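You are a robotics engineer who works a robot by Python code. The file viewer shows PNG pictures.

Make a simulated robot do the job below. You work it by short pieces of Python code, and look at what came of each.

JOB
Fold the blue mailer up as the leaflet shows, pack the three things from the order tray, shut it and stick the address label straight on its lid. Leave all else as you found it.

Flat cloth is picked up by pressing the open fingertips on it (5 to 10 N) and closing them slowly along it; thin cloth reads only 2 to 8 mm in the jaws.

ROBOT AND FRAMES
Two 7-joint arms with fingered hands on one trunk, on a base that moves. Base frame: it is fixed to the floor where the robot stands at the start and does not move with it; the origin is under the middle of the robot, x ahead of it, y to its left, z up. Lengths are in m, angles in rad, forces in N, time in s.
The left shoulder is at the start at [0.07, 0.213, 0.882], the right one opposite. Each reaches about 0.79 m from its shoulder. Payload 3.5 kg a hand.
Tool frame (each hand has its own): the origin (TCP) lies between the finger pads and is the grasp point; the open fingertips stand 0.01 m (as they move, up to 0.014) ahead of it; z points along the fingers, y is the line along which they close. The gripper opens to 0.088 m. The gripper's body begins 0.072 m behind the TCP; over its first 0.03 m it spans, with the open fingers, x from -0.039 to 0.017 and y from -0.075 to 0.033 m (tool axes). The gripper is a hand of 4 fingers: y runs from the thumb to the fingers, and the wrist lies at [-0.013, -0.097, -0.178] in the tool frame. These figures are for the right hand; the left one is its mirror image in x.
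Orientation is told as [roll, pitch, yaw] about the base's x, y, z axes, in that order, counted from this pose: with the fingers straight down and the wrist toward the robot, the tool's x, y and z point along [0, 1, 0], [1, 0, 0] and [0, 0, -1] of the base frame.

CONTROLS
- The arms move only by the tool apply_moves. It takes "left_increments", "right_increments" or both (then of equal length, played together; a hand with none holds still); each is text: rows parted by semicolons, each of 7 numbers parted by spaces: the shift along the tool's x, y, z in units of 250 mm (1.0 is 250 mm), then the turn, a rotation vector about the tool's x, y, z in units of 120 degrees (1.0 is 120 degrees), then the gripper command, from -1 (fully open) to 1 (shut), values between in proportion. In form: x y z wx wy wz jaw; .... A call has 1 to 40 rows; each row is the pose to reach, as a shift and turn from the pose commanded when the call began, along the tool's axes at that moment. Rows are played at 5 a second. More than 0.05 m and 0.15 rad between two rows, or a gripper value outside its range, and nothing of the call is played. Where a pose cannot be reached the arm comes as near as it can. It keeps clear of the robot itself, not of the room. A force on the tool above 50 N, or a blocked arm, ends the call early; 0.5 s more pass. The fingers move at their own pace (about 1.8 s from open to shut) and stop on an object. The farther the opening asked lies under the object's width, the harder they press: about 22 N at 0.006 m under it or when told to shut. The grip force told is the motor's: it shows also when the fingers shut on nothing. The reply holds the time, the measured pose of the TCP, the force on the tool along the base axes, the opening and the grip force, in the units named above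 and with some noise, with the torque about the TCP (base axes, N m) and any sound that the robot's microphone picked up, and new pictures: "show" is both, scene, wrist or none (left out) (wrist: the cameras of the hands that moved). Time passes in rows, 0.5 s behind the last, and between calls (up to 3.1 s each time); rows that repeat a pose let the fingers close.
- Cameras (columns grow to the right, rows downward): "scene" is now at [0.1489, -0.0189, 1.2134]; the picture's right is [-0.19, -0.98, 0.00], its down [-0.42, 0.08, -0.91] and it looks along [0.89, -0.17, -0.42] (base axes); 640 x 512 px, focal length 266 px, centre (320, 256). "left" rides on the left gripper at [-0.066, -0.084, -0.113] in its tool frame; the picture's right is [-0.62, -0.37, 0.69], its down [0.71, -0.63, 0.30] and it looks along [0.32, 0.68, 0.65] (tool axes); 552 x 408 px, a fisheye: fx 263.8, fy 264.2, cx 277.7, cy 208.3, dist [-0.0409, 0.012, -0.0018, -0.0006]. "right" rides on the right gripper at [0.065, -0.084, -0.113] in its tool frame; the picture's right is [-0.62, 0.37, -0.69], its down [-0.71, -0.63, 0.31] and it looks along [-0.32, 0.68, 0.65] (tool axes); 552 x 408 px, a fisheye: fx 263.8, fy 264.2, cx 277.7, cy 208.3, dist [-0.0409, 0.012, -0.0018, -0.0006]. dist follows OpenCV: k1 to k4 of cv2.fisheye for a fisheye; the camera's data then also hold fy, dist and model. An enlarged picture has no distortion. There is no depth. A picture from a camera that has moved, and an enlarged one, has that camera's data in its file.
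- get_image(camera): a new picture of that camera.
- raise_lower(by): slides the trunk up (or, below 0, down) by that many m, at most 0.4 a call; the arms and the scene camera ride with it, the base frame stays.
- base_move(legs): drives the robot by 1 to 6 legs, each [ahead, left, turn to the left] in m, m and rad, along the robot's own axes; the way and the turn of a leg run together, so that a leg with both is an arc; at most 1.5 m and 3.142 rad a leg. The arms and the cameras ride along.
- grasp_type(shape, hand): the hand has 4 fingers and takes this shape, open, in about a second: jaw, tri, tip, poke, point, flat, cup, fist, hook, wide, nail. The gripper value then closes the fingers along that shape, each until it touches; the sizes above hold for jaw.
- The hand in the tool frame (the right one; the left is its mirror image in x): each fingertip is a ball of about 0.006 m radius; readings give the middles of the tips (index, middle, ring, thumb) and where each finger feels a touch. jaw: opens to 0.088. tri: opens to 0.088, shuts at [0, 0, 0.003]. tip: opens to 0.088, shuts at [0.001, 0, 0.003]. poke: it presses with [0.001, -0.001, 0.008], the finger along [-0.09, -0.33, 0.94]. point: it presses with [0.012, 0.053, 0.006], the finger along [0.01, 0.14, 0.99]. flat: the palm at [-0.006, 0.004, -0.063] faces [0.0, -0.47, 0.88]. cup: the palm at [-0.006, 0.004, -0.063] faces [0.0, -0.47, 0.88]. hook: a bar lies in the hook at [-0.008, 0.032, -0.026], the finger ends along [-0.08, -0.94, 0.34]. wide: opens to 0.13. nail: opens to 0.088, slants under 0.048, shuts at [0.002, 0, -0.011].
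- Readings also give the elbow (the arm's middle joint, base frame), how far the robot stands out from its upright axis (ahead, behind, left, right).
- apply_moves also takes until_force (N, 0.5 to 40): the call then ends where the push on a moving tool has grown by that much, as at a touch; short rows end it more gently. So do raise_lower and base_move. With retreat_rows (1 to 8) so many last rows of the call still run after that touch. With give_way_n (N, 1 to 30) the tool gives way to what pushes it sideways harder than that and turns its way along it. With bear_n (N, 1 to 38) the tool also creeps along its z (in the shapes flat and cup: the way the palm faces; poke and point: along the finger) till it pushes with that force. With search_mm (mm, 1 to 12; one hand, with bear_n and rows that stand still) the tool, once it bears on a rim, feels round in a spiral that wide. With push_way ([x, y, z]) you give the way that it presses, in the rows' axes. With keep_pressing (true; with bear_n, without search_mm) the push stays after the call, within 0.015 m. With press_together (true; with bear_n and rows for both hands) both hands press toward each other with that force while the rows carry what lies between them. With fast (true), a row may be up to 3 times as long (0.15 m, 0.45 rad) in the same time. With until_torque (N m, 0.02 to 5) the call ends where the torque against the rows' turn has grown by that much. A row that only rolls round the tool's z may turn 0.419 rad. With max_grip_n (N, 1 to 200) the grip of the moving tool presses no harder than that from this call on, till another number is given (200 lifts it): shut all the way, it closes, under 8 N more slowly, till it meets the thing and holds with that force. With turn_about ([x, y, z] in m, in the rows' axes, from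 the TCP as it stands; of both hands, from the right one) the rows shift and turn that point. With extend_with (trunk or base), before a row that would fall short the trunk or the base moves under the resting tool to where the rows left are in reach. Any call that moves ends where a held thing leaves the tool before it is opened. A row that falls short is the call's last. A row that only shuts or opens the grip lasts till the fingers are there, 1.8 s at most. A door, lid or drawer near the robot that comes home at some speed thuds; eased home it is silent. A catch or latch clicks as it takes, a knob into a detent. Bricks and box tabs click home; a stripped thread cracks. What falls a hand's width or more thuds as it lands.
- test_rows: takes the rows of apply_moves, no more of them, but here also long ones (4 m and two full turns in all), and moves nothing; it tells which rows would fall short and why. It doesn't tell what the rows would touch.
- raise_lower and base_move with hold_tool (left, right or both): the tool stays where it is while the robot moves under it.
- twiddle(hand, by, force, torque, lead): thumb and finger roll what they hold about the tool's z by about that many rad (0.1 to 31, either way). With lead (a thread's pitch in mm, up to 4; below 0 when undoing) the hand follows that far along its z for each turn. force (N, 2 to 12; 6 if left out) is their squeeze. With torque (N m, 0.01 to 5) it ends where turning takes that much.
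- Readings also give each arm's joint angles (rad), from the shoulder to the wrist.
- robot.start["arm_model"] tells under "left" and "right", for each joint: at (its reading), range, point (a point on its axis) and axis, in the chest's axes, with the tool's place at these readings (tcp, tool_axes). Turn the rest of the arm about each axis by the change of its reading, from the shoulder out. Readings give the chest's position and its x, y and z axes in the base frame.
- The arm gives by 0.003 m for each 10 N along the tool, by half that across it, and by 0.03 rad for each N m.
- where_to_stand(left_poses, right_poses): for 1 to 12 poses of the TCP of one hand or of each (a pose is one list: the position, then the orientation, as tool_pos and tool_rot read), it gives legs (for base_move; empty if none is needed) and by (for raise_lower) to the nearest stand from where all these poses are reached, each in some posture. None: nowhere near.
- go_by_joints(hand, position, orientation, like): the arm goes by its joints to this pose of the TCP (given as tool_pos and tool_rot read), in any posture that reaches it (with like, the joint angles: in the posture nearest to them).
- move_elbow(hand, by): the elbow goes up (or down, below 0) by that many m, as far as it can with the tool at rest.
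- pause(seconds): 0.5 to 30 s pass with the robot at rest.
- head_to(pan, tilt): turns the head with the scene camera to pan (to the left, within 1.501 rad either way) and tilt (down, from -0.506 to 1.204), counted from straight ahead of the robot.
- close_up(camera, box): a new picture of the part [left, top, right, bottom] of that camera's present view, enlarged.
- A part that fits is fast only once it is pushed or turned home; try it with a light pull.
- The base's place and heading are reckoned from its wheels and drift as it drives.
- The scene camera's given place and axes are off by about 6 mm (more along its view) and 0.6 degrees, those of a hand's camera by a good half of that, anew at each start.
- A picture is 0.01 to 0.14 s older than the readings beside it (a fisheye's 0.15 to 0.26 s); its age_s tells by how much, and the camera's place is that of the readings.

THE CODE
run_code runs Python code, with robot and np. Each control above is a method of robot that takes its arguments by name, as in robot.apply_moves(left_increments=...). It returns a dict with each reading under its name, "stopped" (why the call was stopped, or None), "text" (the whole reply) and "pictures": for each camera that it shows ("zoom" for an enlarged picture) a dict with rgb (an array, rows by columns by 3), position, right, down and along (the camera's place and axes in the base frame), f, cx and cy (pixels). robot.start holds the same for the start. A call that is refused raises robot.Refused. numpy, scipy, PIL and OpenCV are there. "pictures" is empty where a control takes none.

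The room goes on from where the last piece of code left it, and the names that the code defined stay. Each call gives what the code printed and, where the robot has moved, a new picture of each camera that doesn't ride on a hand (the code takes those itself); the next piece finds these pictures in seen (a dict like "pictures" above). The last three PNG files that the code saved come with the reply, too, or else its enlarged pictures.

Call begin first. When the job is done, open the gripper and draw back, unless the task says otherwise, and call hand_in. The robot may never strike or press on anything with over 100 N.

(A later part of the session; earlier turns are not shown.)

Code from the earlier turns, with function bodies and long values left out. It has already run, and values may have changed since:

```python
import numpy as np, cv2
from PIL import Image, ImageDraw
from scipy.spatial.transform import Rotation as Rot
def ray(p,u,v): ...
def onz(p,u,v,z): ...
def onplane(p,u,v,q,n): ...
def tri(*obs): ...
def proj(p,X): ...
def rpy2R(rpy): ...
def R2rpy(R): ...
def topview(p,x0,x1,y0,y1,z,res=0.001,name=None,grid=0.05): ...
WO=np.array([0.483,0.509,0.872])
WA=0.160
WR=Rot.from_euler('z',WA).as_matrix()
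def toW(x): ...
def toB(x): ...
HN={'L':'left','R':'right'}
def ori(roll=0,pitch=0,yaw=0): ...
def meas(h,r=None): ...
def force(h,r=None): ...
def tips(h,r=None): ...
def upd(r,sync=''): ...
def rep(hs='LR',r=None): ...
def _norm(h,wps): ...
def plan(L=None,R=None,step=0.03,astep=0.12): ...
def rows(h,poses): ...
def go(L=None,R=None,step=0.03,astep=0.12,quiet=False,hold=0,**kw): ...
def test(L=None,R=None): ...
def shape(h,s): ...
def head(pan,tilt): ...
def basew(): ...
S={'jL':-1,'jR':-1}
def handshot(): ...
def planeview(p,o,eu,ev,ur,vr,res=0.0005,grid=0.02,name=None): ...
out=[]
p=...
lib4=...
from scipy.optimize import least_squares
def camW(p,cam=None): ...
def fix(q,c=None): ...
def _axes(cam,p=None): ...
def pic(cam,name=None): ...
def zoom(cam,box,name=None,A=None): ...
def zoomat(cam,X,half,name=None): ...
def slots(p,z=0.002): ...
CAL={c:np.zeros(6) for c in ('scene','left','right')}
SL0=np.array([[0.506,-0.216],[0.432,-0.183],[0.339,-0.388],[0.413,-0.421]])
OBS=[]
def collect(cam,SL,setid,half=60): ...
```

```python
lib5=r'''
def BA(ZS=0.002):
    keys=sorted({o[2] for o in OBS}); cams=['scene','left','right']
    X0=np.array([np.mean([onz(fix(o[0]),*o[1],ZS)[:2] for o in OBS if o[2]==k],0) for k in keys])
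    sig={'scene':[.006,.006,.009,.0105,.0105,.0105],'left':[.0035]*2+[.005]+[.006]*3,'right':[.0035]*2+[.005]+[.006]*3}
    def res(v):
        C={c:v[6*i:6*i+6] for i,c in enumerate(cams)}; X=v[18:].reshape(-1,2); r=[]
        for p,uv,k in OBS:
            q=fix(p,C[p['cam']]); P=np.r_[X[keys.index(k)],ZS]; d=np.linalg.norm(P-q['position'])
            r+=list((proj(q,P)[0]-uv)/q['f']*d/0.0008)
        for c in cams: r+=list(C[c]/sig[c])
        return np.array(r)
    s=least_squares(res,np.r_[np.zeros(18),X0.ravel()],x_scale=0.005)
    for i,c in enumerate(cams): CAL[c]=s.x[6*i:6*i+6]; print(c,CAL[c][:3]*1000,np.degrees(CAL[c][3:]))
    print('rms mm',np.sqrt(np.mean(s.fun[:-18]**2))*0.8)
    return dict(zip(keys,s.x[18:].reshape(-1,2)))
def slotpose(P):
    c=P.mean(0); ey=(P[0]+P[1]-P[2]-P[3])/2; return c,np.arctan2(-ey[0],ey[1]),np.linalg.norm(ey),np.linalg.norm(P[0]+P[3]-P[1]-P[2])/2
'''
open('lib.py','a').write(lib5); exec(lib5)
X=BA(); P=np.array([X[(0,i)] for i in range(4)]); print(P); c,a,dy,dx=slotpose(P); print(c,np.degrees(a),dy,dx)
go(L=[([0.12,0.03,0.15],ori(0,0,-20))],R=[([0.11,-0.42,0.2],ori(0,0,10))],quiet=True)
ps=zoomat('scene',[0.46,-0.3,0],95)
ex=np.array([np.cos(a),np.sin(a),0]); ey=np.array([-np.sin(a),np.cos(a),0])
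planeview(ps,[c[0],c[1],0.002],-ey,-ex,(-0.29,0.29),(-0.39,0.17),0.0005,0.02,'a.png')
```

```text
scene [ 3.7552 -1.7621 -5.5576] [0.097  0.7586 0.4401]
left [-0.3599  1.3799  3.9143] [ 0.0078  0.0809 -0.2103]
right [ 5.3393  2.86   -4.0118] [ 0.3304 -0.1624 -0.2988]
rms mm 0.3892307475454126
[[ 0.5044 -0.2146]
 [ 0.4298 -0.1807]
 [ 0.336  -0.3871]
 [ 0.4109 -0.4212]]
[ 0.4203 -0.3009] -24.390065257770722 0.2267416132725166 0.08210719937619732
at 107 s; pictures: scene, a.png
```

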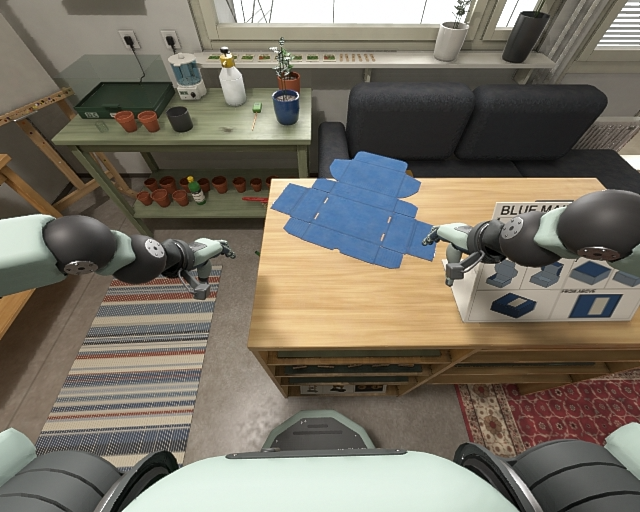

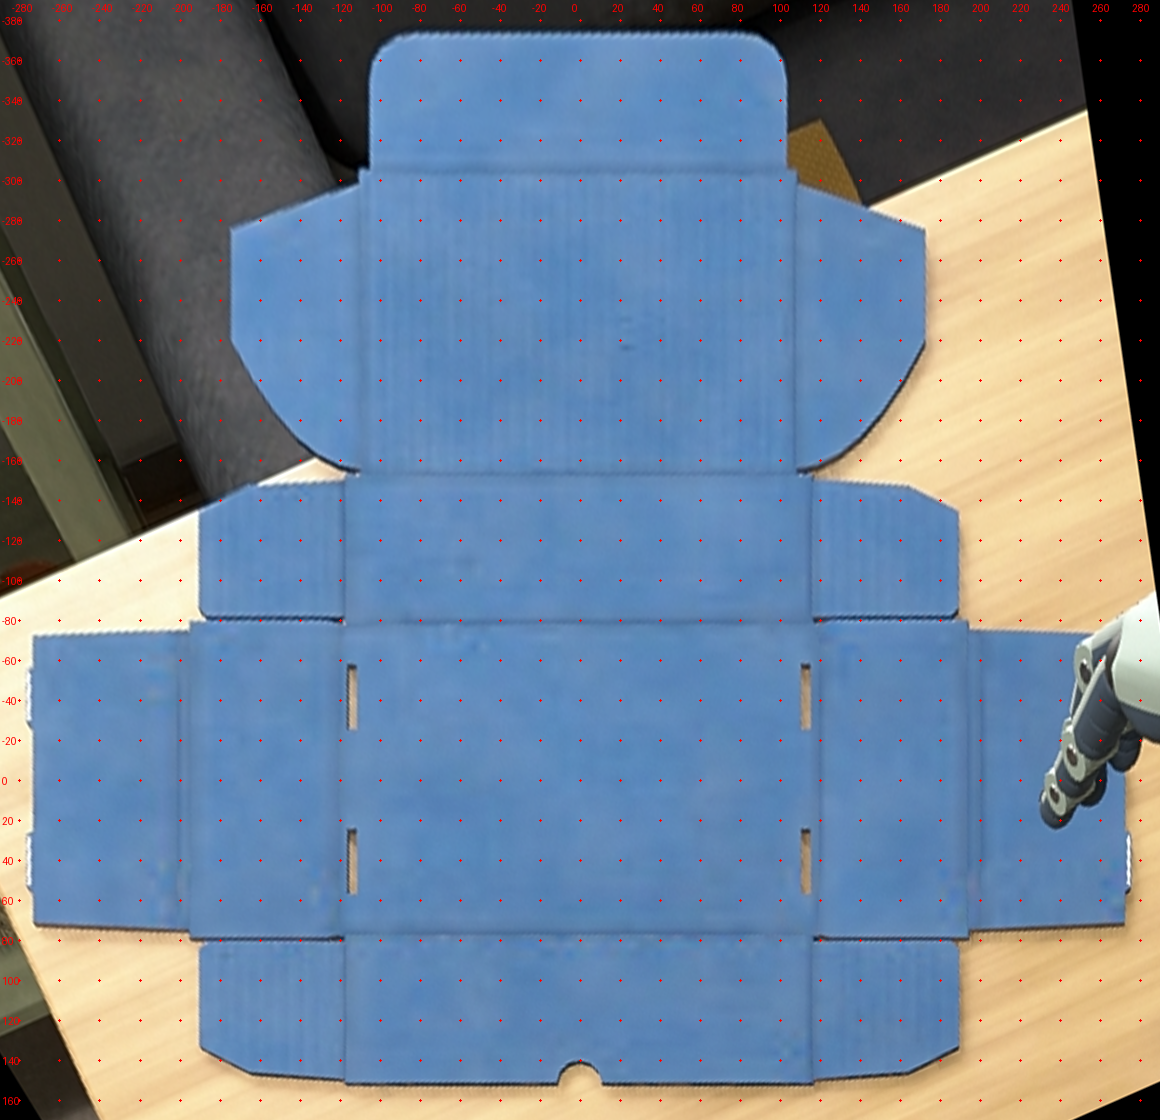

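```python
lib6=r'''
def M2W(x,y,z=0.0,M=None):
    c,a=M or MP; return np.array([c[0]+x*np.cos(a)-y*np.sin(a),c[1]+x*np.sin(a)+y*np.cos(a),z])
def W2M(p,M=None):
    c,a=M or MP; d=np.array(p[:2])-c[:2]; return np.array([d[0]*np.cos(a)+d[1]*np.sin(a),-d[0]*np.sin(a)+d[1]*np.cos(a),p[2]])
def tipoff(h,i): return np.array(S['r'][HN[h]+'_fingertips'][i])
def at(P,R,off,j=None): return (np.array(P,float)-R@np.array(off),R,j)
def sync(hs='LR'):
    upd(robot.pause(seconds=0.5),hs)
def look(X,half=80,name='a.png',cam='scene'): return zoomat(cam,X,half,name)
'''
open('lib.py','a').write(lib6); exec(lib6)
MP=(c,a)
shape('R','flat'); sync(); o=tipoff('R',1); print(o)
R=ori(0,-8,0); P=M2W(-0.04,0.04)
go(R=[at([0.30,-0.3,0.12],R,o),at(P+[0,0,0.025],R,o)])
go(R=[at(P,R,o)],step=0.002,until_force=2)
print(tips('R'))
p=S['R'][0].copy()
go(R=[(p+[0,0,-0.003],)],hold=2)
go(R=[(p+[-0.03,0,-0.003],)],step=0.005)
print(tips('R'))
ps=look([0.4,-0.3,0],100); print([s[1] for s in slots(ps)])
```

```text
[-0.0095  0.0887 -0.0169]
 | right joints allow a turn about the tool's z of: [0.698, -1.571]
R p [ 0.3138 -0.237  -0.0061] rpy [-0.4 -7.7  0.1] F [-0.3  1.   0.2] gap 0.0001 gf 0.2 err [-1.   1.4 -2. ] elb [ 0.05 -0.4   0.35]
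STOPPED: stopped in row 11 (right hand): the force on the tool changed by as much as was asked; the commanded pose now lies on the row's line, as far along as the tool got
 | right_touch: [-, [-0.009, 0.0903, -0.0126], -, -]
 | right joints allow a turn about the tool's z of: [0.698, -1.571]
 | stopped in row 11 (right hand): the force on the tool changed by as much as was asked; the commanded pose now lies on the row's line, as far along as the tool got
R p [ 0.3145 -0.2371 -0.0224] rpy [-0.4 -8.3  0.1] F [-0.1  0.9  2.1] gap 0.0001 gf 0.0 err [-0.3  1.3  6.7] elb [ 0.04 -0.4   0.34]
[[ 0.3926 -0.2275  0.0102]
 [ 0.4021 -0.2456  0.007 ]
 [ 0.3934 -0.2646  0.0095]
 [ 0.3551 -0.203   0.0226]]
 | right_touch: [-, [-0.0091, 0.0901, -0.0143], -, -]
 | right joints allow a turn about the tool's z of: [0.698, -1.396]
R p [ 0.3148 -0.2372 -0.0246] rpy [-0.3 -8.4  0.2] F [-1.5  0.3  3.5] gap 0.0001 gf 0.1 err [ 0.3 -0.   0.8] elb [ 0.05 -0.39  0.34]
 | right_touch: [-, [-0.0071, 0.089, -0.0132], -, -]
 | right joints allow a turn about the tool's z of: [0.873, -1.745]
R p [ 0.2868 -0.2387 -0.0235] rpy [-0.3 -8.5  0. ] F [3.2 0.2 2.7] gap 0.0001 gf 0.1 err [ 2.3 -1.6  1.9] elb [ 0.05 -0.41  0.35]
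[[ 0.3648 -0.2293  0.0093]
 [ 0.3732 -0.2473  0.0062]
 [ 0.3663 -0.2668  0.0096]
 [ 0.3273 -0.2047  0.0217]]
[array([ 0.5004, -0.2138,  0.002 ]), array([ 0.4251, -0.1803,  0.002 ])]
at 120 s; pictures: scene, a.png
```

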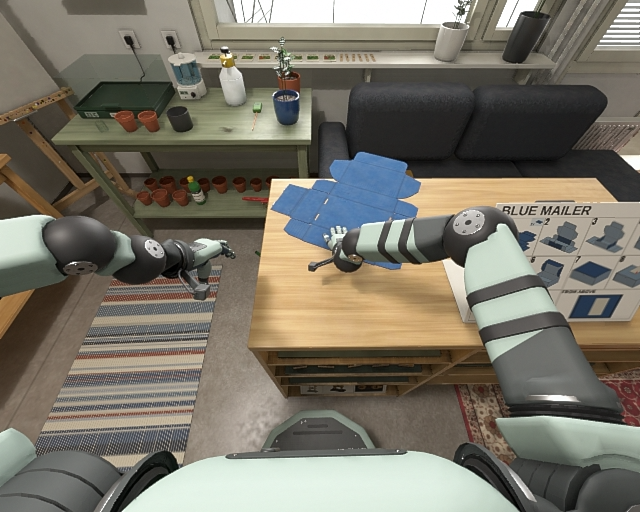

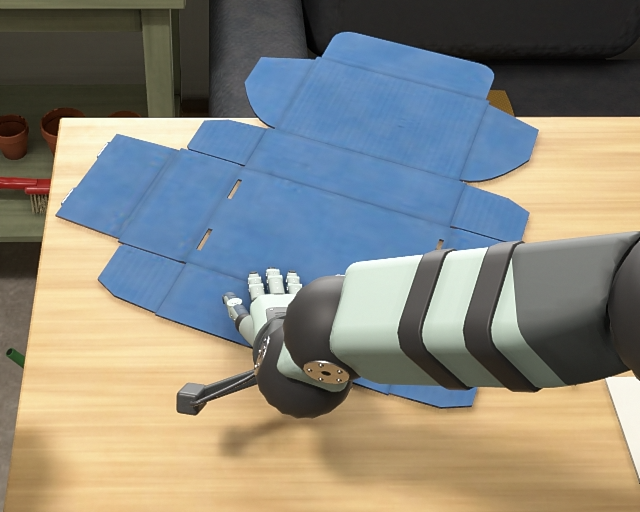

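```python
p=S['R'][0].copy()
go(R=[(p+[0.0,0,0.015],),(p+[0.05,0.005,0.015],),(p+[0.05,0.005,0.002],)],quiet=True)
go(R=[(p+[0.05,0.005,-0.007],)],step=0.003,hold=3)
print(tips('R'),S['r'].get('right_mean force'))
go(R=[(p+[0.02,0.005,-0.007],)],step=0.004,hold=3)
print(tips('R'),S['r'].get('right_mean force'))
ps=look([0.4,-0.3,0],100); print([s[1] for s in slots(ps)])
```

```text
| right_touch: [[0.0109, 0.0814, -0.0166], [-0.0086, 0.0914, -0.0154], [-0.0267, 0.0822, -0.0165], -]
 | right joints allow a turn about the tool's z of: [0.524, -1.222]
R p [ 0.3348 -0.2333 -0.0271] rpy [-0.4 -9.9 -0.1] F [-1.8 -0.2  8.3] gap 0.0001 gf 0.0 err [ 0.3 -1.2  5.3] elb [ 0.04 -0.38  0.33]
[[ 0.412  -0.224   0.0076]
 [ 0.4213 -0.2427  0.007 ]
 [ 0.4108 -0.2597  0.0069]
 [ 0.3742 -0.1993  0.019 ]] [-2.09, -0.8, 9.82]
 | right_touch: [[0.0105, 0.0792, -0.0157], [-0.009, 0.0899, -0.013], [-0.0263, 0.0807, -0.0148], -]
 | right joints allow a turn about the tool's z of: [0.698, -1.571]
R p [ 0.3093 -0.2315 -0.0256] rpy [ -0.3 -10.   -0.2] F [ 4.1  0.1 11.5] gap 0.0001 gf 0.1 err [4.7 0.6 6.8] elb [ 0.05 -0.39  0.34]
[[ 0.3841 -0.2215  0.0068]
 [ 0.3951 -0.2414  0.0068]
 [ 0.3853 -0.2588  0.0075]
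 [ 0.3487 -0.1977  0.0206]] [3.69, -0.12, 9.78]
[array([ 0.4938, -0.2128,  0.002 ]), array([ 0.419 , -0.1806,  0.002 ])]
at 128 s; pictures: scene, a.png
```

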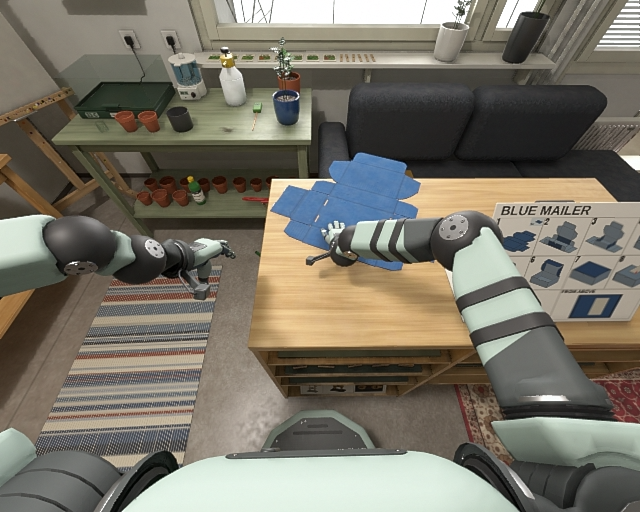

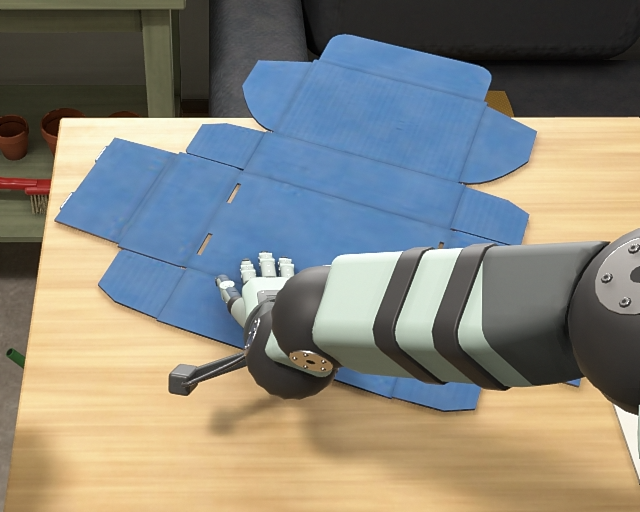

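```python
sync()
go(R=[(S['R'][0]+[0,0,0.06],),([0.24,-0.40,0.09],ori(0,0,15))],quiet=True)
shape('R','poke'); shape('L','nail')
def getM(cam='scene',half=45,z=0.002):
    global MP
    loc=np.array([[0.041,0.1134],[-0.041,0.1134],[-0.041,-0.1134],[0.041,-0.1134]]); A=[];B=[]
    for pair in ((0,1),(2,3)):
        p=zoomat(cam,M2W(0,loc[pair[0]][1]),half)
        for c,X,a in slots(p,z):
            d=np.array([np.linalg.norm(M2W(*l)[:2]-X[:2]) for l in loc]); i=int(np.argmin(d))
            if d[i]<0.035 and i in pair and a>150: A.append(loc[i]);B.append(X[:2])
    A=np.array(A);B=np.array(B)
    if len(A)<2: print('slots not seen'); return
    a=A-A.mean(0); b=B-B.mean(0); t=np.arctan2((a[:,0]*b[:,1]-a[:,1]*b[:,0]).sum(),(a*b).sum())
    Rm=np.array([[np.cos(t),-np.sin(t)],[np.sin(t),np.cos(t)]]); c=B.mean(0)-Rm@A.mean(0)
    MP=(c,t); print('mailer',c,np.degrees(t).round(1),'n',len(A),'res',np.abs(A@Rm.T+c-B).max().round(4))
getM()
PK={'R':np.array([0.001,-0.001,0.008]),'L':np.array([-0.001,-0.001,0.008])}
R=ori(0,0,15); P=M2W(-0.005,-0.09)
go(R=[at(P+[0,0,0.06],R,PK['R']),at(P+[0,0,0.015],R,PK['R'])],quiet=True)
go(R=[at(P-[0,0,0.005],R,PK['R'])],step=0.002,until_force=2)
go(R=[(None,)],hold=4,bear_n=8,keep_pressing=True)
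RL=ori(0,-10,np.degrees(MP[1]))
go(L=[([0.18,-0.1,0.08],RL,0.0)],hold=4,quiet=True); o=tipoff('L',3); print(o,S['r']['left_fingertips'])
go(L=[at(M2W(-0.168,0.05,0.02),RL,o)])
print(W2M(tips('L')[3]))
look(M2W(-0.1,0),80)
```

```text
| right joints allow a turn about the tool's z of: [1.92, -2.094]
R p [ 0.2417 -0.4054  0.0839] rpy [ 0.9  1.7 15.3] F [ 0.2 -0.4  0.1] gap 0.0001 gf 0.1 err [ 1.7 -5.4 -6.1] elb [-0.04 -0.57  0.44]
mailer [ 0.4111 -0.3009] -23.3 n 4 res 0.0002
STOPPED: stopped in row 7 (right hand): the force on the tool changed by as much as was asked; the commanded pose now lies on the row's line, as far along as the tool got
 | right joints allow a turn about the tool's z of: [0.873, -0.524]
 | stopped in row 7 (right hand): the force on the tool changed by as much as was asked; the commanded pose now lies on the row's line, as far along as the tool got
R p [ 0.3733 -0.3809  0.0112] rpy [-0.3  0.1 14.8] F [-0.2  0.2 -1. ] gap 0.0001 gf 0.1 err [1.1 1.3 8.2] elb [ 0.04 -0.46  0.35]
 | right_touch: [[0.0041, 0.0022, 0.0091], -, -, -]
 | right joints allow a turn about the tool's z of: [0.873, -0.524]
R p [ 0.3728 -0.3813  0.0111] rpy [-0.2 -0.5 14.8] F [1.4 1.3 8.7] gap 0.0001 gf 0.0 err [-0.5 -0.3 -0.1] elb [ 0.03 -0.46  0.35]
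[-0.0005 -0.0286 -0.012 ] [[-0.0015, 0.0276, -0.01], [0.0083, -0.0027, -0.0402], [0.0206, -0.0058, -0.0463], [-0.0005, -0.0286, -0.012]]
 | right_touch: [[0.0036, 0.004, 0.0095], -, -, -]
 | left joints allow a turn about the tool's z of: [1.222, -1.047]
L p [ 0.305  -0.2022  0.0148] rpy [  0.   -9.9 -23.1] F [0.7 0.2 0.1] gap 0.044 gf 0.1 err [ 0.5 -2.1  1.7] elb [0.04 0.04 0.35]
[-0.1667  0.0482  0.0217]
at 146 s; pictures: scene, a.png
```

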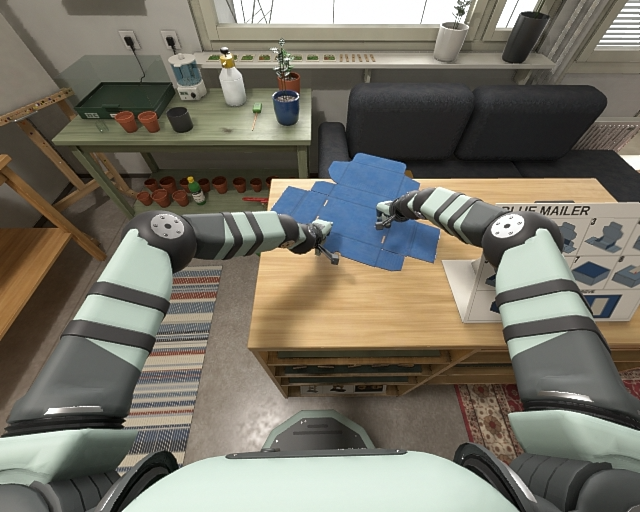

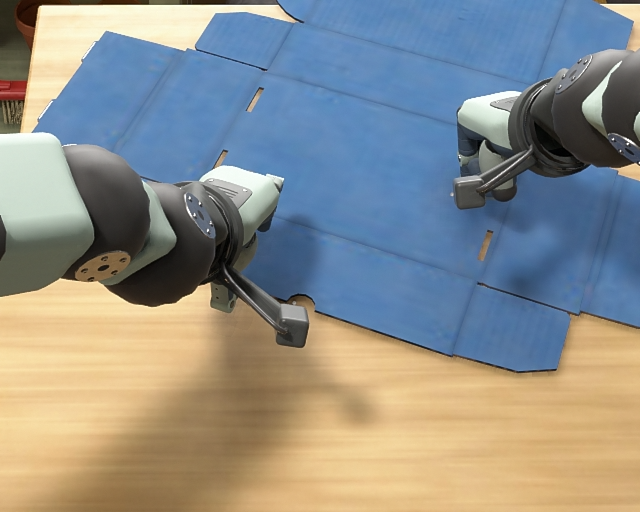

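```python
def mdir(x,y,z=0): 
    a=MP[1]; return np.array([x*np.cos(a)-y*np.sin(a),x*np.sin(a)+y*np.cos(a),z])
def touch(h):
    p,R=meas(h); t=S['r'].get(HN[h]+'_touch') or []
    return [None if x is None else W2M(p+R@np.array(x)).round(4).tolist() for x in t]
sync('L')
go(L=[(S['L'][0]+[0,0,-0.022],)],step=0.002,until_force=2)
go(L=[(S['L'][0]+[0,0,-0.001],)],hold=2)
print(W2M(tips('L')[3]),touch('L'))
a1=zoomat('left',tips('L')[3],70)['rgb']
go(L=[(S['L'][0]+mdir(0.022,0),)],step=0.002,until_force=7)
print(W2M(tips('L')[3]),touch('L'))
a2=zoomat('left',tips('L')[3],70)['rgb']
Image.fromarray(np.hstack([a1,a2])).save('a.png')
```

```text
STOPPED: stopped in row 9 (left hand): the force on the tool changed by as much as was asked; the commanded pose now lies on the row's line, as far along as the tool got
 | left_touch: [-, -, -, [0.0019, -0.0311, -0.005]]
 | right_touch: [[0.0039, 0.004, 0.0093], -, -, -]
 | left joints allow a turn about the tool's z of: [1.047, -1.047]
 | stopped in row 9 (left hand): the force on the tool changed by as much as was asked; the commanded pose now lies on the row's line, as far along as the tool got
L p [ 0.3051 -0.2034 -0.0005] rpy [  0.   -9.9 -23.1] F [-0.  -0.2  0.3] gap 0.044 gf 0.1 err [-0.  -1.3  6.4] elb [0.05 0.04 0.34]
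 | left_touch: [-, -, -, [0.0018, -0.0309, -0.006]]
 | right_touch: [[0.0042, 0.0036, 0.0093], -, -, -]
 | left joints allow a turn about the tool's z of: [1.047, -1.047]
L p [ 0.3055 -0.2036 -0.0005] rpy [  0.   -9.9 -23.1] F [-0.7  0.2  2.9] gap 0.0438 gf 0.1 err [ 0.4 -0.2  1. ] elb [0.04 0.03 0.34]
[-0.1662  0.0473  0.0057] [None, None, None, [-0.1669, 0.0494, 0.0001]]
STOPPED: stopped in row 11 (left hand): the force on the tool changed by as much as was asked; the commanded pose now lies on the row's line, as far along as the tool got
 | left_touch: [-, -, -, [0.0001, -0.0248, -0.0068]]
 | right_touch: [[0.0026, 0.0083, 0.0102], -, -, -]
 | left joints allow a turn about the tool's z of: [0.873, -0.873]
 | stopped in row 11 (left hand): the force on the tool changed by as much as was asked; the commanded pose now lies on the row's line, as far along as the tool got
L p [ 0.3249 -0.21   -0.0003] rpy [  0.2  -9.7 -23.2] F [-2.7  2.2  2.2] gap 0.0442 gf 0.1 err [-0.4  2.1  1.2] elb [0.04 0.02 0.33]
[-0.1456  0.0483  0.0062] [None, None, None, [-0.1407, 0.0494, 0.0022]]
at 153 s; pictures: scene, a.png
```

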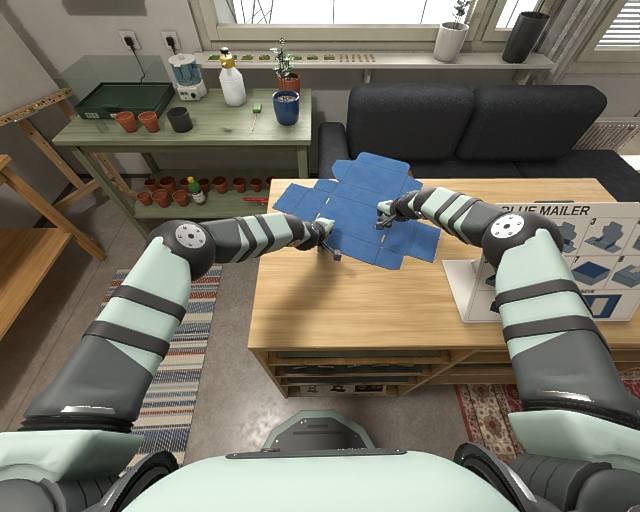

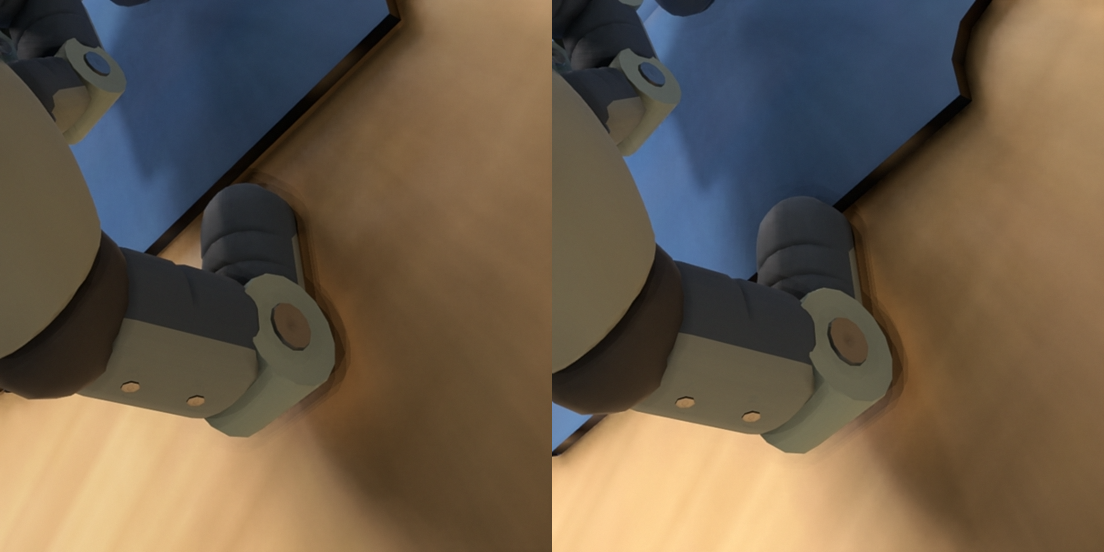

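```python
go(L=[(S['L'][0]+mdir(-0.01,0,0.01),),([0.2,-0.12,0.05],ori(0,-5,-10),-1)],hold=5,quiet=True)
def probe(h,i,R,P):
    o=tipoff(h,i)
    go(**{h:[at(np.r_[P,0.018],R,o)]},quiet=True,hold=1)
    S[h]=[meas(h)[0],R]
    import io,contextlib
    with contextlib.redirect_stdout(io.StringIO()):
        go(**{h:[at(np.r_[P,-0.004],R,o)]},step=0.002,until_force=1.5)
        go(**{h:[(S[h][0]+[0,0,-0.001],)]},hold=2)
    T=[];C=[]
    for k in range(3):
        upd(robot.pause(seconds=0.5)); T.append(tips(h)[i]); t=(S['r'].get(HN[h]+'_touch') or [None]*4)[i]
        if t is not None: p,Rm=meas(h); C.append(p+Rm@np.array(t)-T[-1])
    print(np.degrees(R2rpy(R)).round(),'tip z mm',(np.mean(T,0)[2]*1000).round(1),'contact rel',(np.mean(C,0)*1000).round(1) if C else None,'Fz',S['r'][HN[h]+'_mean force'][2])
    go(**{h:[(S[h][0]+[0,0,0.015],)]},quiet=True)
for pt in (-8,-18,-28,-38,-48): probe('L',3,ori(0,pt,0),[0.17,-0.12])
rep()
```

```text
[ 0. -8.  0.] tip z mm 5.4 contact rel [-3.  -1.6 -5.6] Fz 3.01
[  0. -18.   0.] tip z mm 7.5 contact rel [-4.8 -1.5 -6.9] Fz 3.05
[  0. -28.   0.] tip z mm 8.1 contact rel [-5.2 -2.3 -8. ] Fz 2.44
[  0. -38.   0.] tip z mm 6.1 contact rel [-2.9 -3.5 -7.3] Fz 2.46
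[  0. -48.   0.] tip z mm 8.3 contact rel [-1.6 -2.5 -6.9] Fz 0.89
 | right_touch: [[0.0042, 0.0068, 0.0087], -, -, -]
 | left joints allow a turn about the tool's z of: [0.524, -0.873]
L p [ 0.2018 -0.1205  0.0606] rpy [  0.1 -47.9   0.1] F [ 0.2 -0.6  0.4] gap 0.0854 gf 0.0 err [-0.4 -1.1 -0.6] elb [0.03 0.09 0.28]
R p [ 0.3742 -0.3839  0.013 ] rpy [-0.3 -0.6 14.6] F [ 1.7 -0.8  8.8] gap 0.0001 gf 0.0 err [ 1.4 -2.7  1.9] elb [ 0.04 -0.46  0.35]
at 186 s; pictures: scene
```

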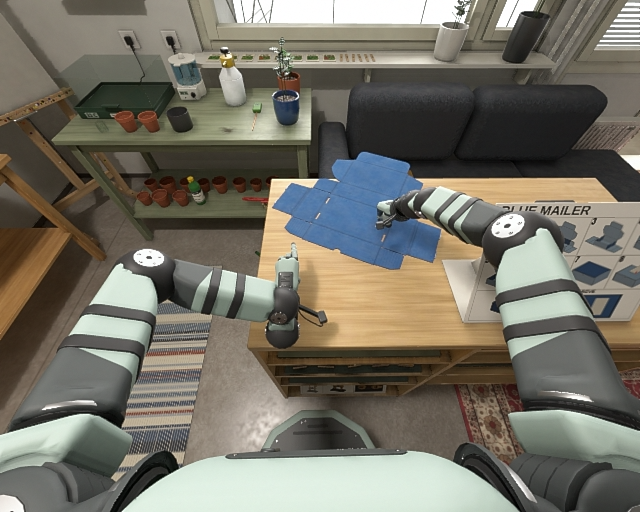

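```python
getM()
RL=ori(0,-3,np.degrees(MP[1]))
go(L=[([0.24,-0.15,0.05],RL,0.1)],hold=5,quiet=True); sync('L'); o=tipoff('L',3); print(S['r']['left_fingertips'])
def wedge(h,i,R,P,d,n=0.018,f=3.5,shots=True):
    o=tipoff(h,i)
    go(**{h:[at(P+[0,0,0.02],R,o)]},quiet=True,hold=1); S[h]=[meas(h)[0],R]
    go(**{h:[at(P+[0,0,-0.004],R,o)]},step=0.002,until_force=1.5,quiet=True)
    go(**{h:[(S[h][0]+[0,0,-0.0015],)]},hold=2,quiet=True)
    print('down',W2M(tips(h)[i]),touch(h),force(h))
    p=S[h][0].copy(); ims=[]
    for k in range(1,4):
        go(**{h:[(p+d*n*k/3,)]},step=0.002,quiet=True,hold=2)
        print(W2M(tips(h)[i]),touch(h),S['r'].get(HN[h]+'_mean force'))
        ims.append(zoomat(HN[h],tips(h)[i],55)['rgb'])
    Image.fromarray(np.hstack(ims)).save('a.png')
wedge('L',3,RL,M2W(-0.163,0.03),mdir(1,0),0.015)
```

```text
mailer [ 0.4195 -0.305 ] -25.3 n 3 res 0.0002
[[-0.0013, 0.0256, -0.0105], [0.0076, -0.0024, -0.0383], [0.0206, -0.0058, -0.0463], [-0.0013, -0.0263, -0.0109]]
STOPPED: stopped in row 10 (left hand): the force on the tool changed by as much as was asked; the commanded pose now lies on the row's line, as far along as the tool got
 | left_touch: [[-0.0037, 0.0241, -0.0039], -, -, -]
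 | right_touch: [[0.0047, 0.0068, 0.0093], -, -, -]
 | left joints allow a turn about the tool's z of: [0.698, -0.698]
 | stopped in row 10 (left hand): the force on the tool changed by as much as was asked; the commanded pose now lies on the row's line, as far along as the tool got
L p [ 0.3104 -0.2197 -0.0022] rpy [ -0.1  -3.  -25. ] F [ 0.6 -0.4  1.3] gap 0.0403 gf 0.0 err [ 0.5 -1.2 11.3] elb [ 0.03 -0.05  0.37]
down [-0.1616  0.0288  0.0073] [[-0.1119, 0.0258, 0.003], None, None, None] [-0.4396 -0.8407  3.9   ]
[-0.1585  0.0288  0.0064] [[-0.1088, 0.0262, 0.0022], None, None, None] [-1.76, 0.54, 4.32]
[-0.1533  0.0298  0.0082] [[-0.103, 0.0271, 0.0047], None, None, [-0.1491, 0.0303, 0.0042]] [-4.95, 2.56, 7.2]
[-0.1503  0.0312  0.0065] [[-0.1003, 0.0266, 0.0028], None, None, [-0.1462, 0.0307, 0.0028]] [-5.03, 2.77, 5.0]
at 199 s; pictures: scene, a.png
```

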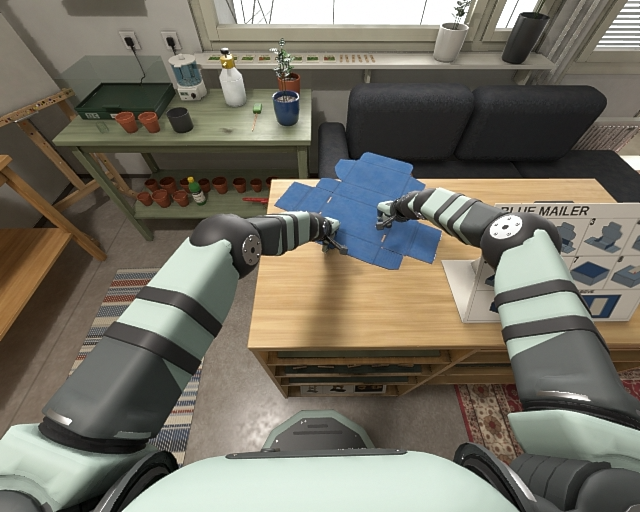

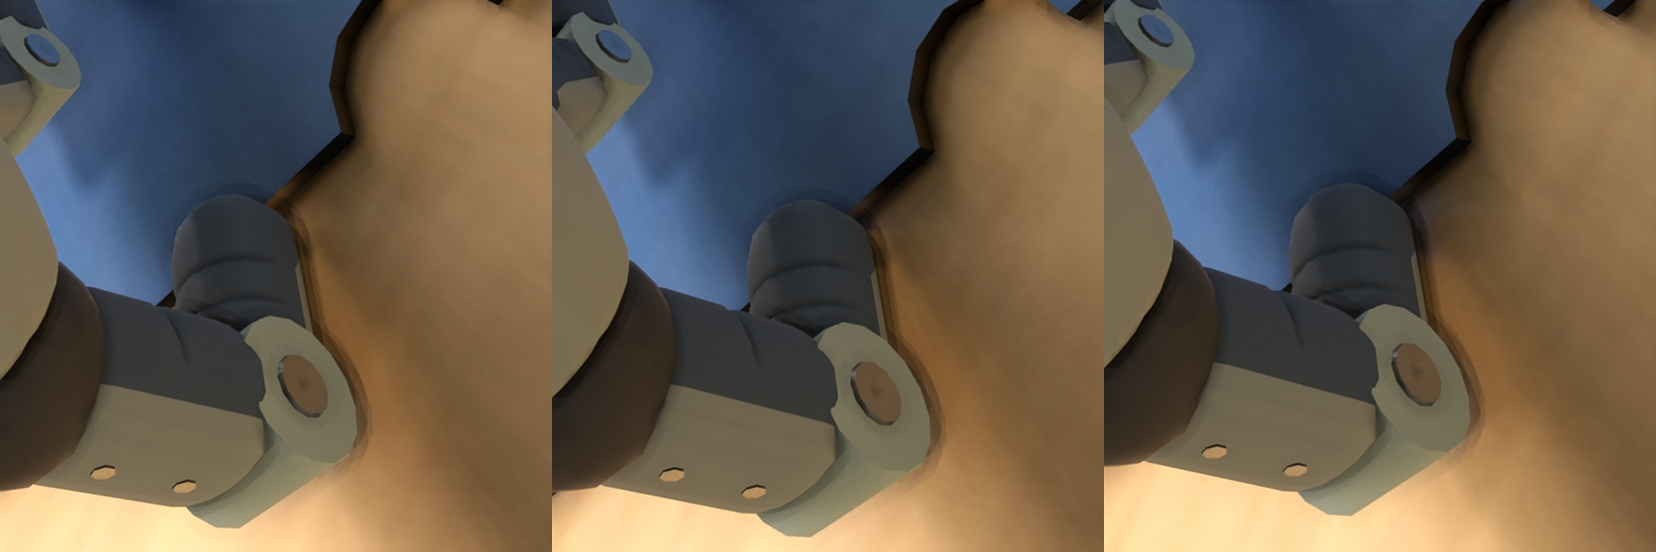

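```python
sync()
go(L=[(S['L'][0]+mdir(-0.008,0,0.01),),(S['L'][0]+[-0.02,0,0.08],)],R=[(S['R'][0]+[0,0,0.01],),(S['R'][0]+[-0.02,0,0.08],)],quiet=True)
go(L=[([0.14,-0.0,0.2],ori(0,0,-10),-1)],R=[([0.14,-0.33,0.2],ori(0,0,10))])
getM()
head(0.9,0.95); p=pic('scene','a.png')
topview(p,-0.7,1.3,-0.6,1.4,-0.88,0.003,'b.png',0.2)
```

```text
| left joints allow a turn about the tool's z of: [3.491, -4.014]
 | right joints allow a turn about the tool's z of: [2.443, -3.491]
L p [ 0.1412 -0.0015  0.1969] rpy [ -0.5  -0.2 -10.2] F [0.6 0.4 0.9] gap 0.0833 gf 0.1 err [ 1.2 -1.5 -3.1] elb [-0.11  0.12  0.6 ]
R p [ 0.1367 -0.3292  0.1986] rpy [ 0.3  0.5 10.7] F [-0.9 -0.9  0.5] gap 0.0001 gf 0.0 err [-3.3  0.8 -1.4] elb [-0.08 -0.55  0.54]
mailer [ 0.4232 -0.309 ] -27.1 n 2 res 0.0001
at 207 s; pictures: scene, a.png, b.png
```

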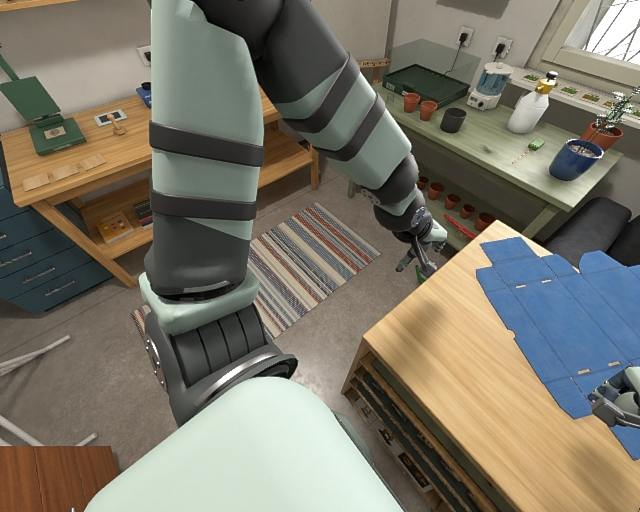

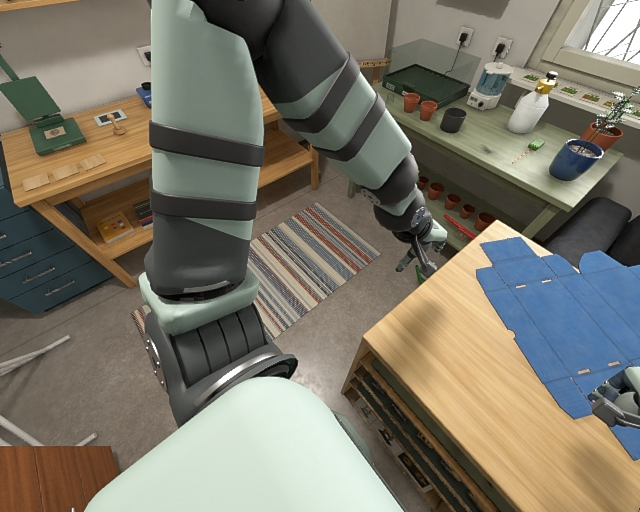

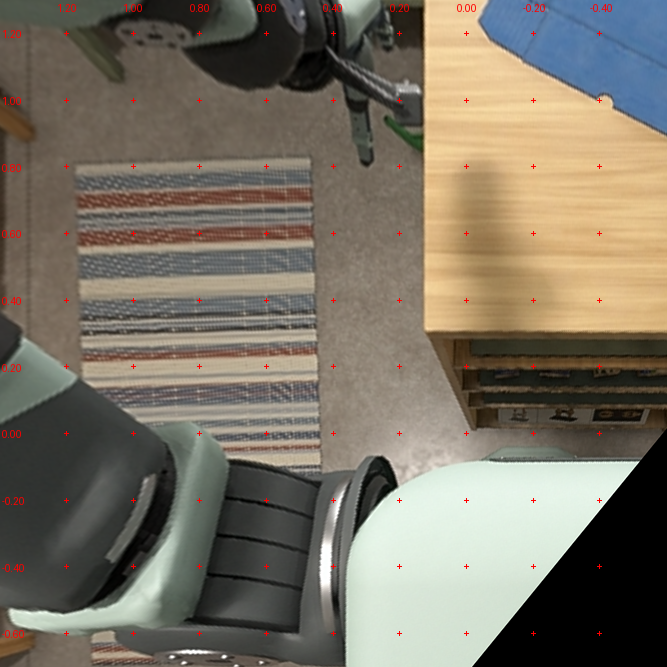

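```python
for nm,u,v,zs in [('brown',112,447,(-0.88,-0.45,-0.15)),('white',95,437,(-0.85,)),('white2',68,340,(-0.85,)),('green',418,270,(-0.88,-0.7,-0.6))]:
    print(nm,[onz(p,u,v,z).round(2) for z in zs])
head(1.5,1.0); p3=pic('scene')
for u,v in [(320,400)]: print(onz(p3,u,v,-0.88))
print(basew(),S['r']['stands out'])
```

```text
brown [array([-0.97,  0.49, -0.88]), array([-0.76,  0.32, -0.45]), array([-0.61,  0.2 , -0.15])]
white [array([-1.  ,  0.56, -0.85])]
white2 [array([-1.01,  1.15, -0.85])]
green [array([ 0.92,  0.21, -0.88]), array([ 0.79,  0.17, -0.7 ]), array([ 0.71,  0.15, -0.6 ])]
[-0.2425  0.0102 -0.88  ]
(array([-0.3198, -0.1757,  0.3556]), np.float64(0.00018381775395716964)) [0.519, 0.265, 0.362, 0.452]
at 208 s; pictures: scene
```

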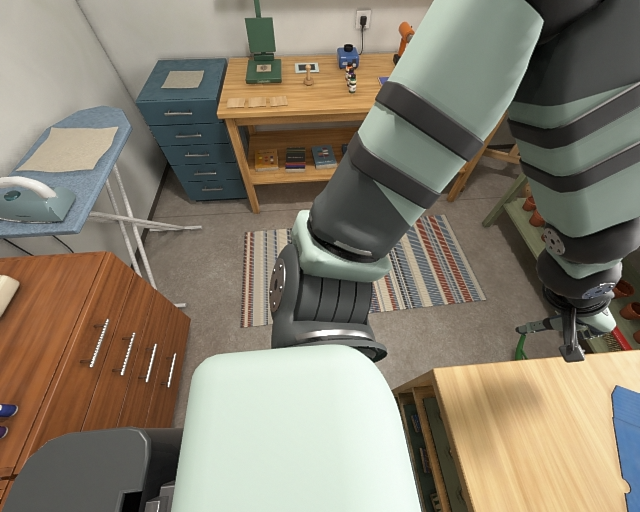

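```python
head(0,1.0)
r=upd(robot.base_move(legs=[[0,0.59,0],[0.45,0,0],[0,0,-np.pi/2],[0,0.175,0]])); print(r['stopped'],basew(),r['robot x, y, heading'])
sync()
p=pic('scene'); topview(p,-0.2,1.1,-0.7,0.3,0.0,0.002,'a.png',0.1)
```

```text
None (array([0.3236, 0.3843, 0.3568]), np.float64(-1.6107954411620853)) [0.7341, 0.9597, -1.448]
at 222 s; pictures: scene, a.png
```

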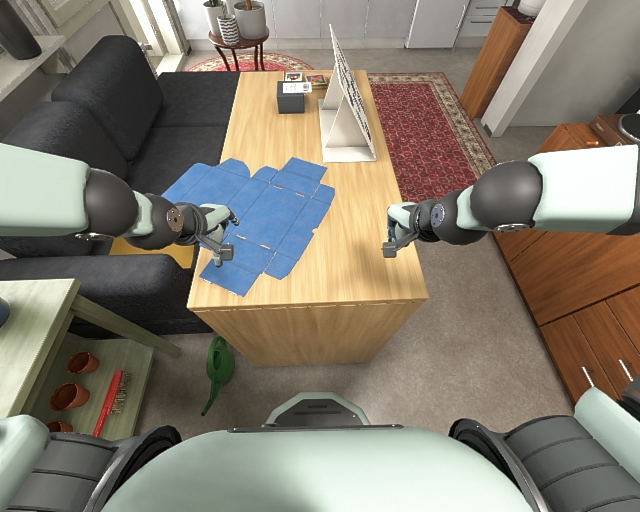

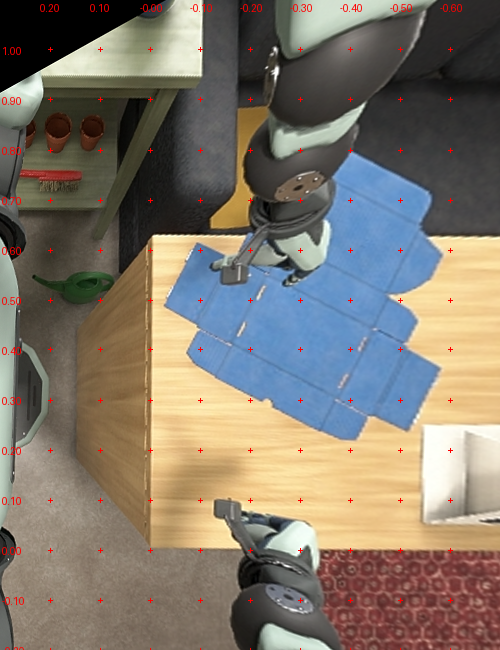

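```python
r=upd(robot.base_move(legs=[[0.05,0,0.038]])); sync(); print(basew())
FW=(WO.copy(),WA)
def setframe(o,a):
    global WO,WA,WR
    WO=np.array(o,float); WA=a; WR=Rot.from_euler('z',a).as_matrix()
setframe(toB([0.317,0,0]),WA-np.pi/2); sync(); print(basew())
go(L=[([0.10,0.30,0.25],ori(0,0,0))],R=[([0.10,-0.30,0.25],ori(0,0,0))],quiet=True)
MP=(np.array([0.309,0.115]),np.radians(63)); getM()
p=zoomat('scene',[0.28,0.05,0],170); topview(p,-0.05,0.7,-0.4,0.55,0.0,0.001,'a.png',0.05)
zoomat('scene',[0.95,0.0,0.05],60,'b.png')
```

```text
(array([0.3162, 0.3333, 0.3574]), np.float64(-1.5726190420558006))
(array([-0.3343, -0.0011,  0.358 ]), np.float64(-0.0018227152609039462))
 | left joints allow a turn about the tool's z of: [3.665, -4.014]
 | right joints allow a turn about the tool's z of: [4.014, -3.665]
L p [0.0974 0.2993 0.238 ] rpy [-0.2  1.9 -0.4] F [ 0.3 -0.4  0.6] gap 0.0833 gf 0.0 err [ -2.6  -0.7 -12. ] elb [-0.23  0.44  0.54]
R p [ 0.1014 -0.2987  0.249 ] rpy [ 0.2 -0.1  0.3] F [-1.1  0.4  0.8] gap 0.0001 gf 0.0 err [ 1.4  1.3 -1. ] elb [-0.22 -0.48  0.48]
mailer [0.2997 0.1068] 62.6 n 4 res 0.0002
at 226 s; pictures: scene, a.png, b.png
```

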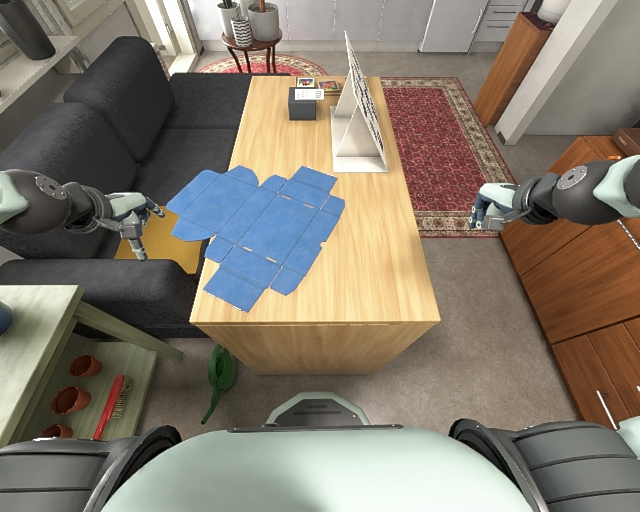

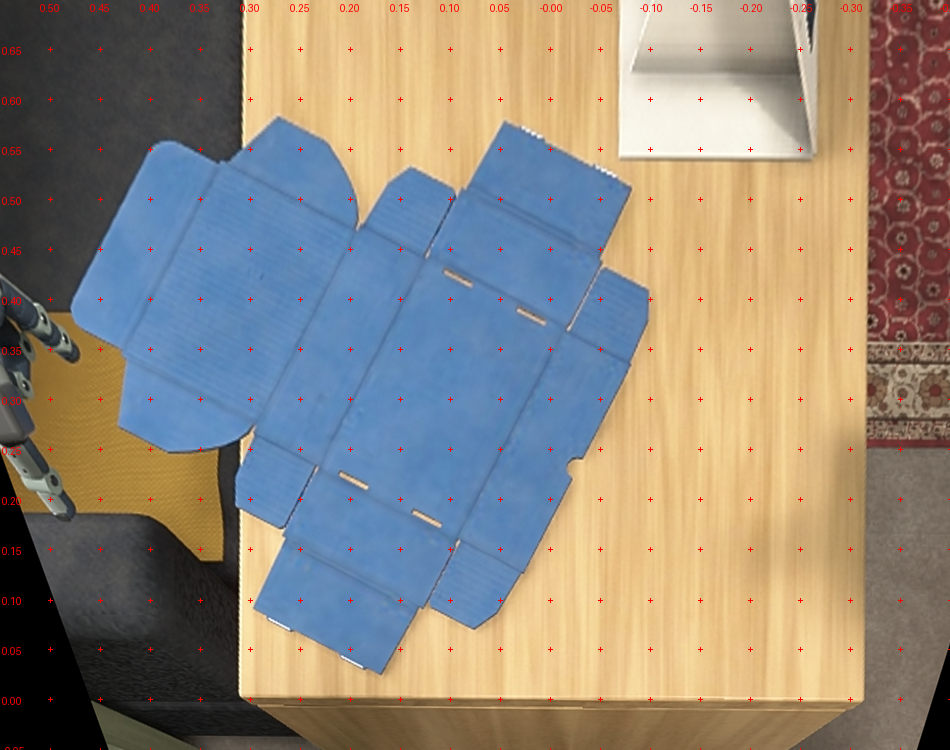

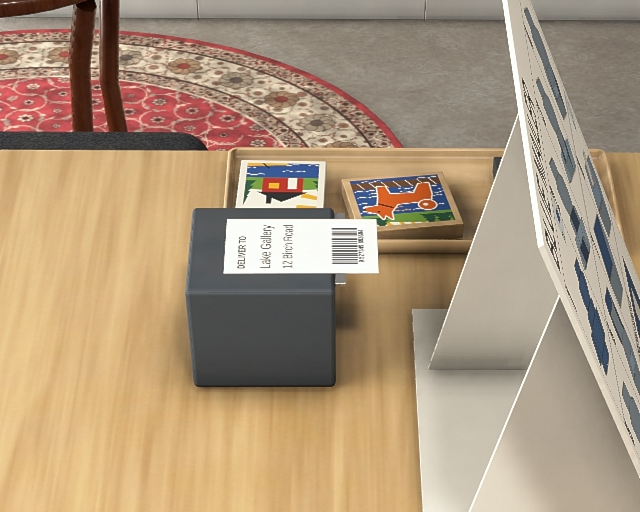

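```python
import io,contextlib
@contextlib.contextmanager
def hush():
    with contextlib.redirect_stdout(io.StringIO()): yield
shape('R','flat'); shape('L','flat'); sync()
FL={'R':np.array([-0.0095,0.0887,-0.0169]),'L':np.array([0.0095,0.0887,-0.0169])}
print(S['r']['left_fingertips'],S['r']['right_fingertips'])
def holdflat(h,P,yaw,depth=0.007,z0=0.05):
    R=ori(0,-8,yaw); o=FL[h]
    go(**{h:[at(P+[0,0,z0],R,o),at(P+[0,0,0.022],R,o)]},quiet=True,hold=1); S[h]=[meas(h)[0],R]
    with hush(): go(**{h:[at(P+[0,0,-0.003],R,o)]},step=0.002,until_force=2)
    S[h][1]=R
    go(**{h:[(S[h][0]+[0,0,-depth],)]},step=0.003,hold=3,quiet=True); print('hold',W2M(tips(h)[1]),S['r'].get(HN[h]+'_mean force'))
go(R=[at([0.2,-0.05,0.15],ori(0,-8,40),FL['R'])],quiet=True)
holdflat('R',M2W(0.02,0.04),50)
def rotax(ax,deg): return Rot.from_rotvec(np.array(ax)*np.radians(deg)).as_matrix()
yawM=np.degrees(MP[1]); RL0=ori(0,-65,yawM-90)
def backpose(th,r=0.18,Y=0.06,ph=None):
    t=np.radians(th); P=M2W(0.078+r*np.cos(t)+0.007*np.sin(t),Y,0.001+r*np.sin(t)-0.007*np.cos(t))
    return at(P,rotax(mdir(0,-1),th if ph is None else ph)@RL0,FL['L'])
Pstart=backpose(0)[0]+[0,0,-0.03]
wp=[at([0.17,0.44,0.15],ori(0,-30,-20),FL['L']),(Pstart+mdir(0,0.16),RL0),(Pstart,RL0)]
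for w in wp: print(w[0],'wrist',w[0]+w[1]@[0.013,-0.097,-0.178],'cam',w[0]+w[1]@[-0.066,-0.084,-0.113])
test(L=wp+[backpose(t,ph=t*0.75) for t in range(0,121,15)])
pl=pic('left','left.png'); ps=pic('scene')
```

```text
[[-0.0098, 0.0807, -0.0208], [0.0094, 0.0901, -0.0162], [0.0266, 0.0827, -0.0194], [-0.0339, 0.047, -0.0393]] [[0.0099, 0.0806, -0.0204], [-0.0089, 0.0889, -0.0163], [-0.0269, 0.08, -0.0174], [0.0343, 0.0462, -0.0398]]
hold [0.0234 0.0368 0.0072] [-0.75, -0.06, 5.25]
[0.1025 0.4545 0.091 ] wrist [-0.0556  0.5258  0.1967] cam [-0.0415  0.4366  0.1469]
[ 0.1988  0.4388 -0.1235] wrist [ 0.0251  0.5433 -0.1362] cam [ 0.046   0.4435 -0.1519]
[ 0.341   0.3652 -0.1235] wrist [ 0.1672  0.4698 -0.1362] cam [ 0.1881  0.37   -0.1519]
left hand would fall short: row 6, 7, 8, 9, 10, 11, 12 (row 6: the arm is stretched; short by 0.064 m and 0.175 rad; another posture of the arm reaches the last pose; with extend_with the robot looks for a place from which the rows are in reach)
left fingertips at the last pose, as now bent (base frame): [[0.967, 0.344, 1.018], [0.96, 0.339, 1.037], [0.966, 0.345, 1.055], [0.999, 0.367, 0.994]]
at 238 s; pictures: scene, left.png
```

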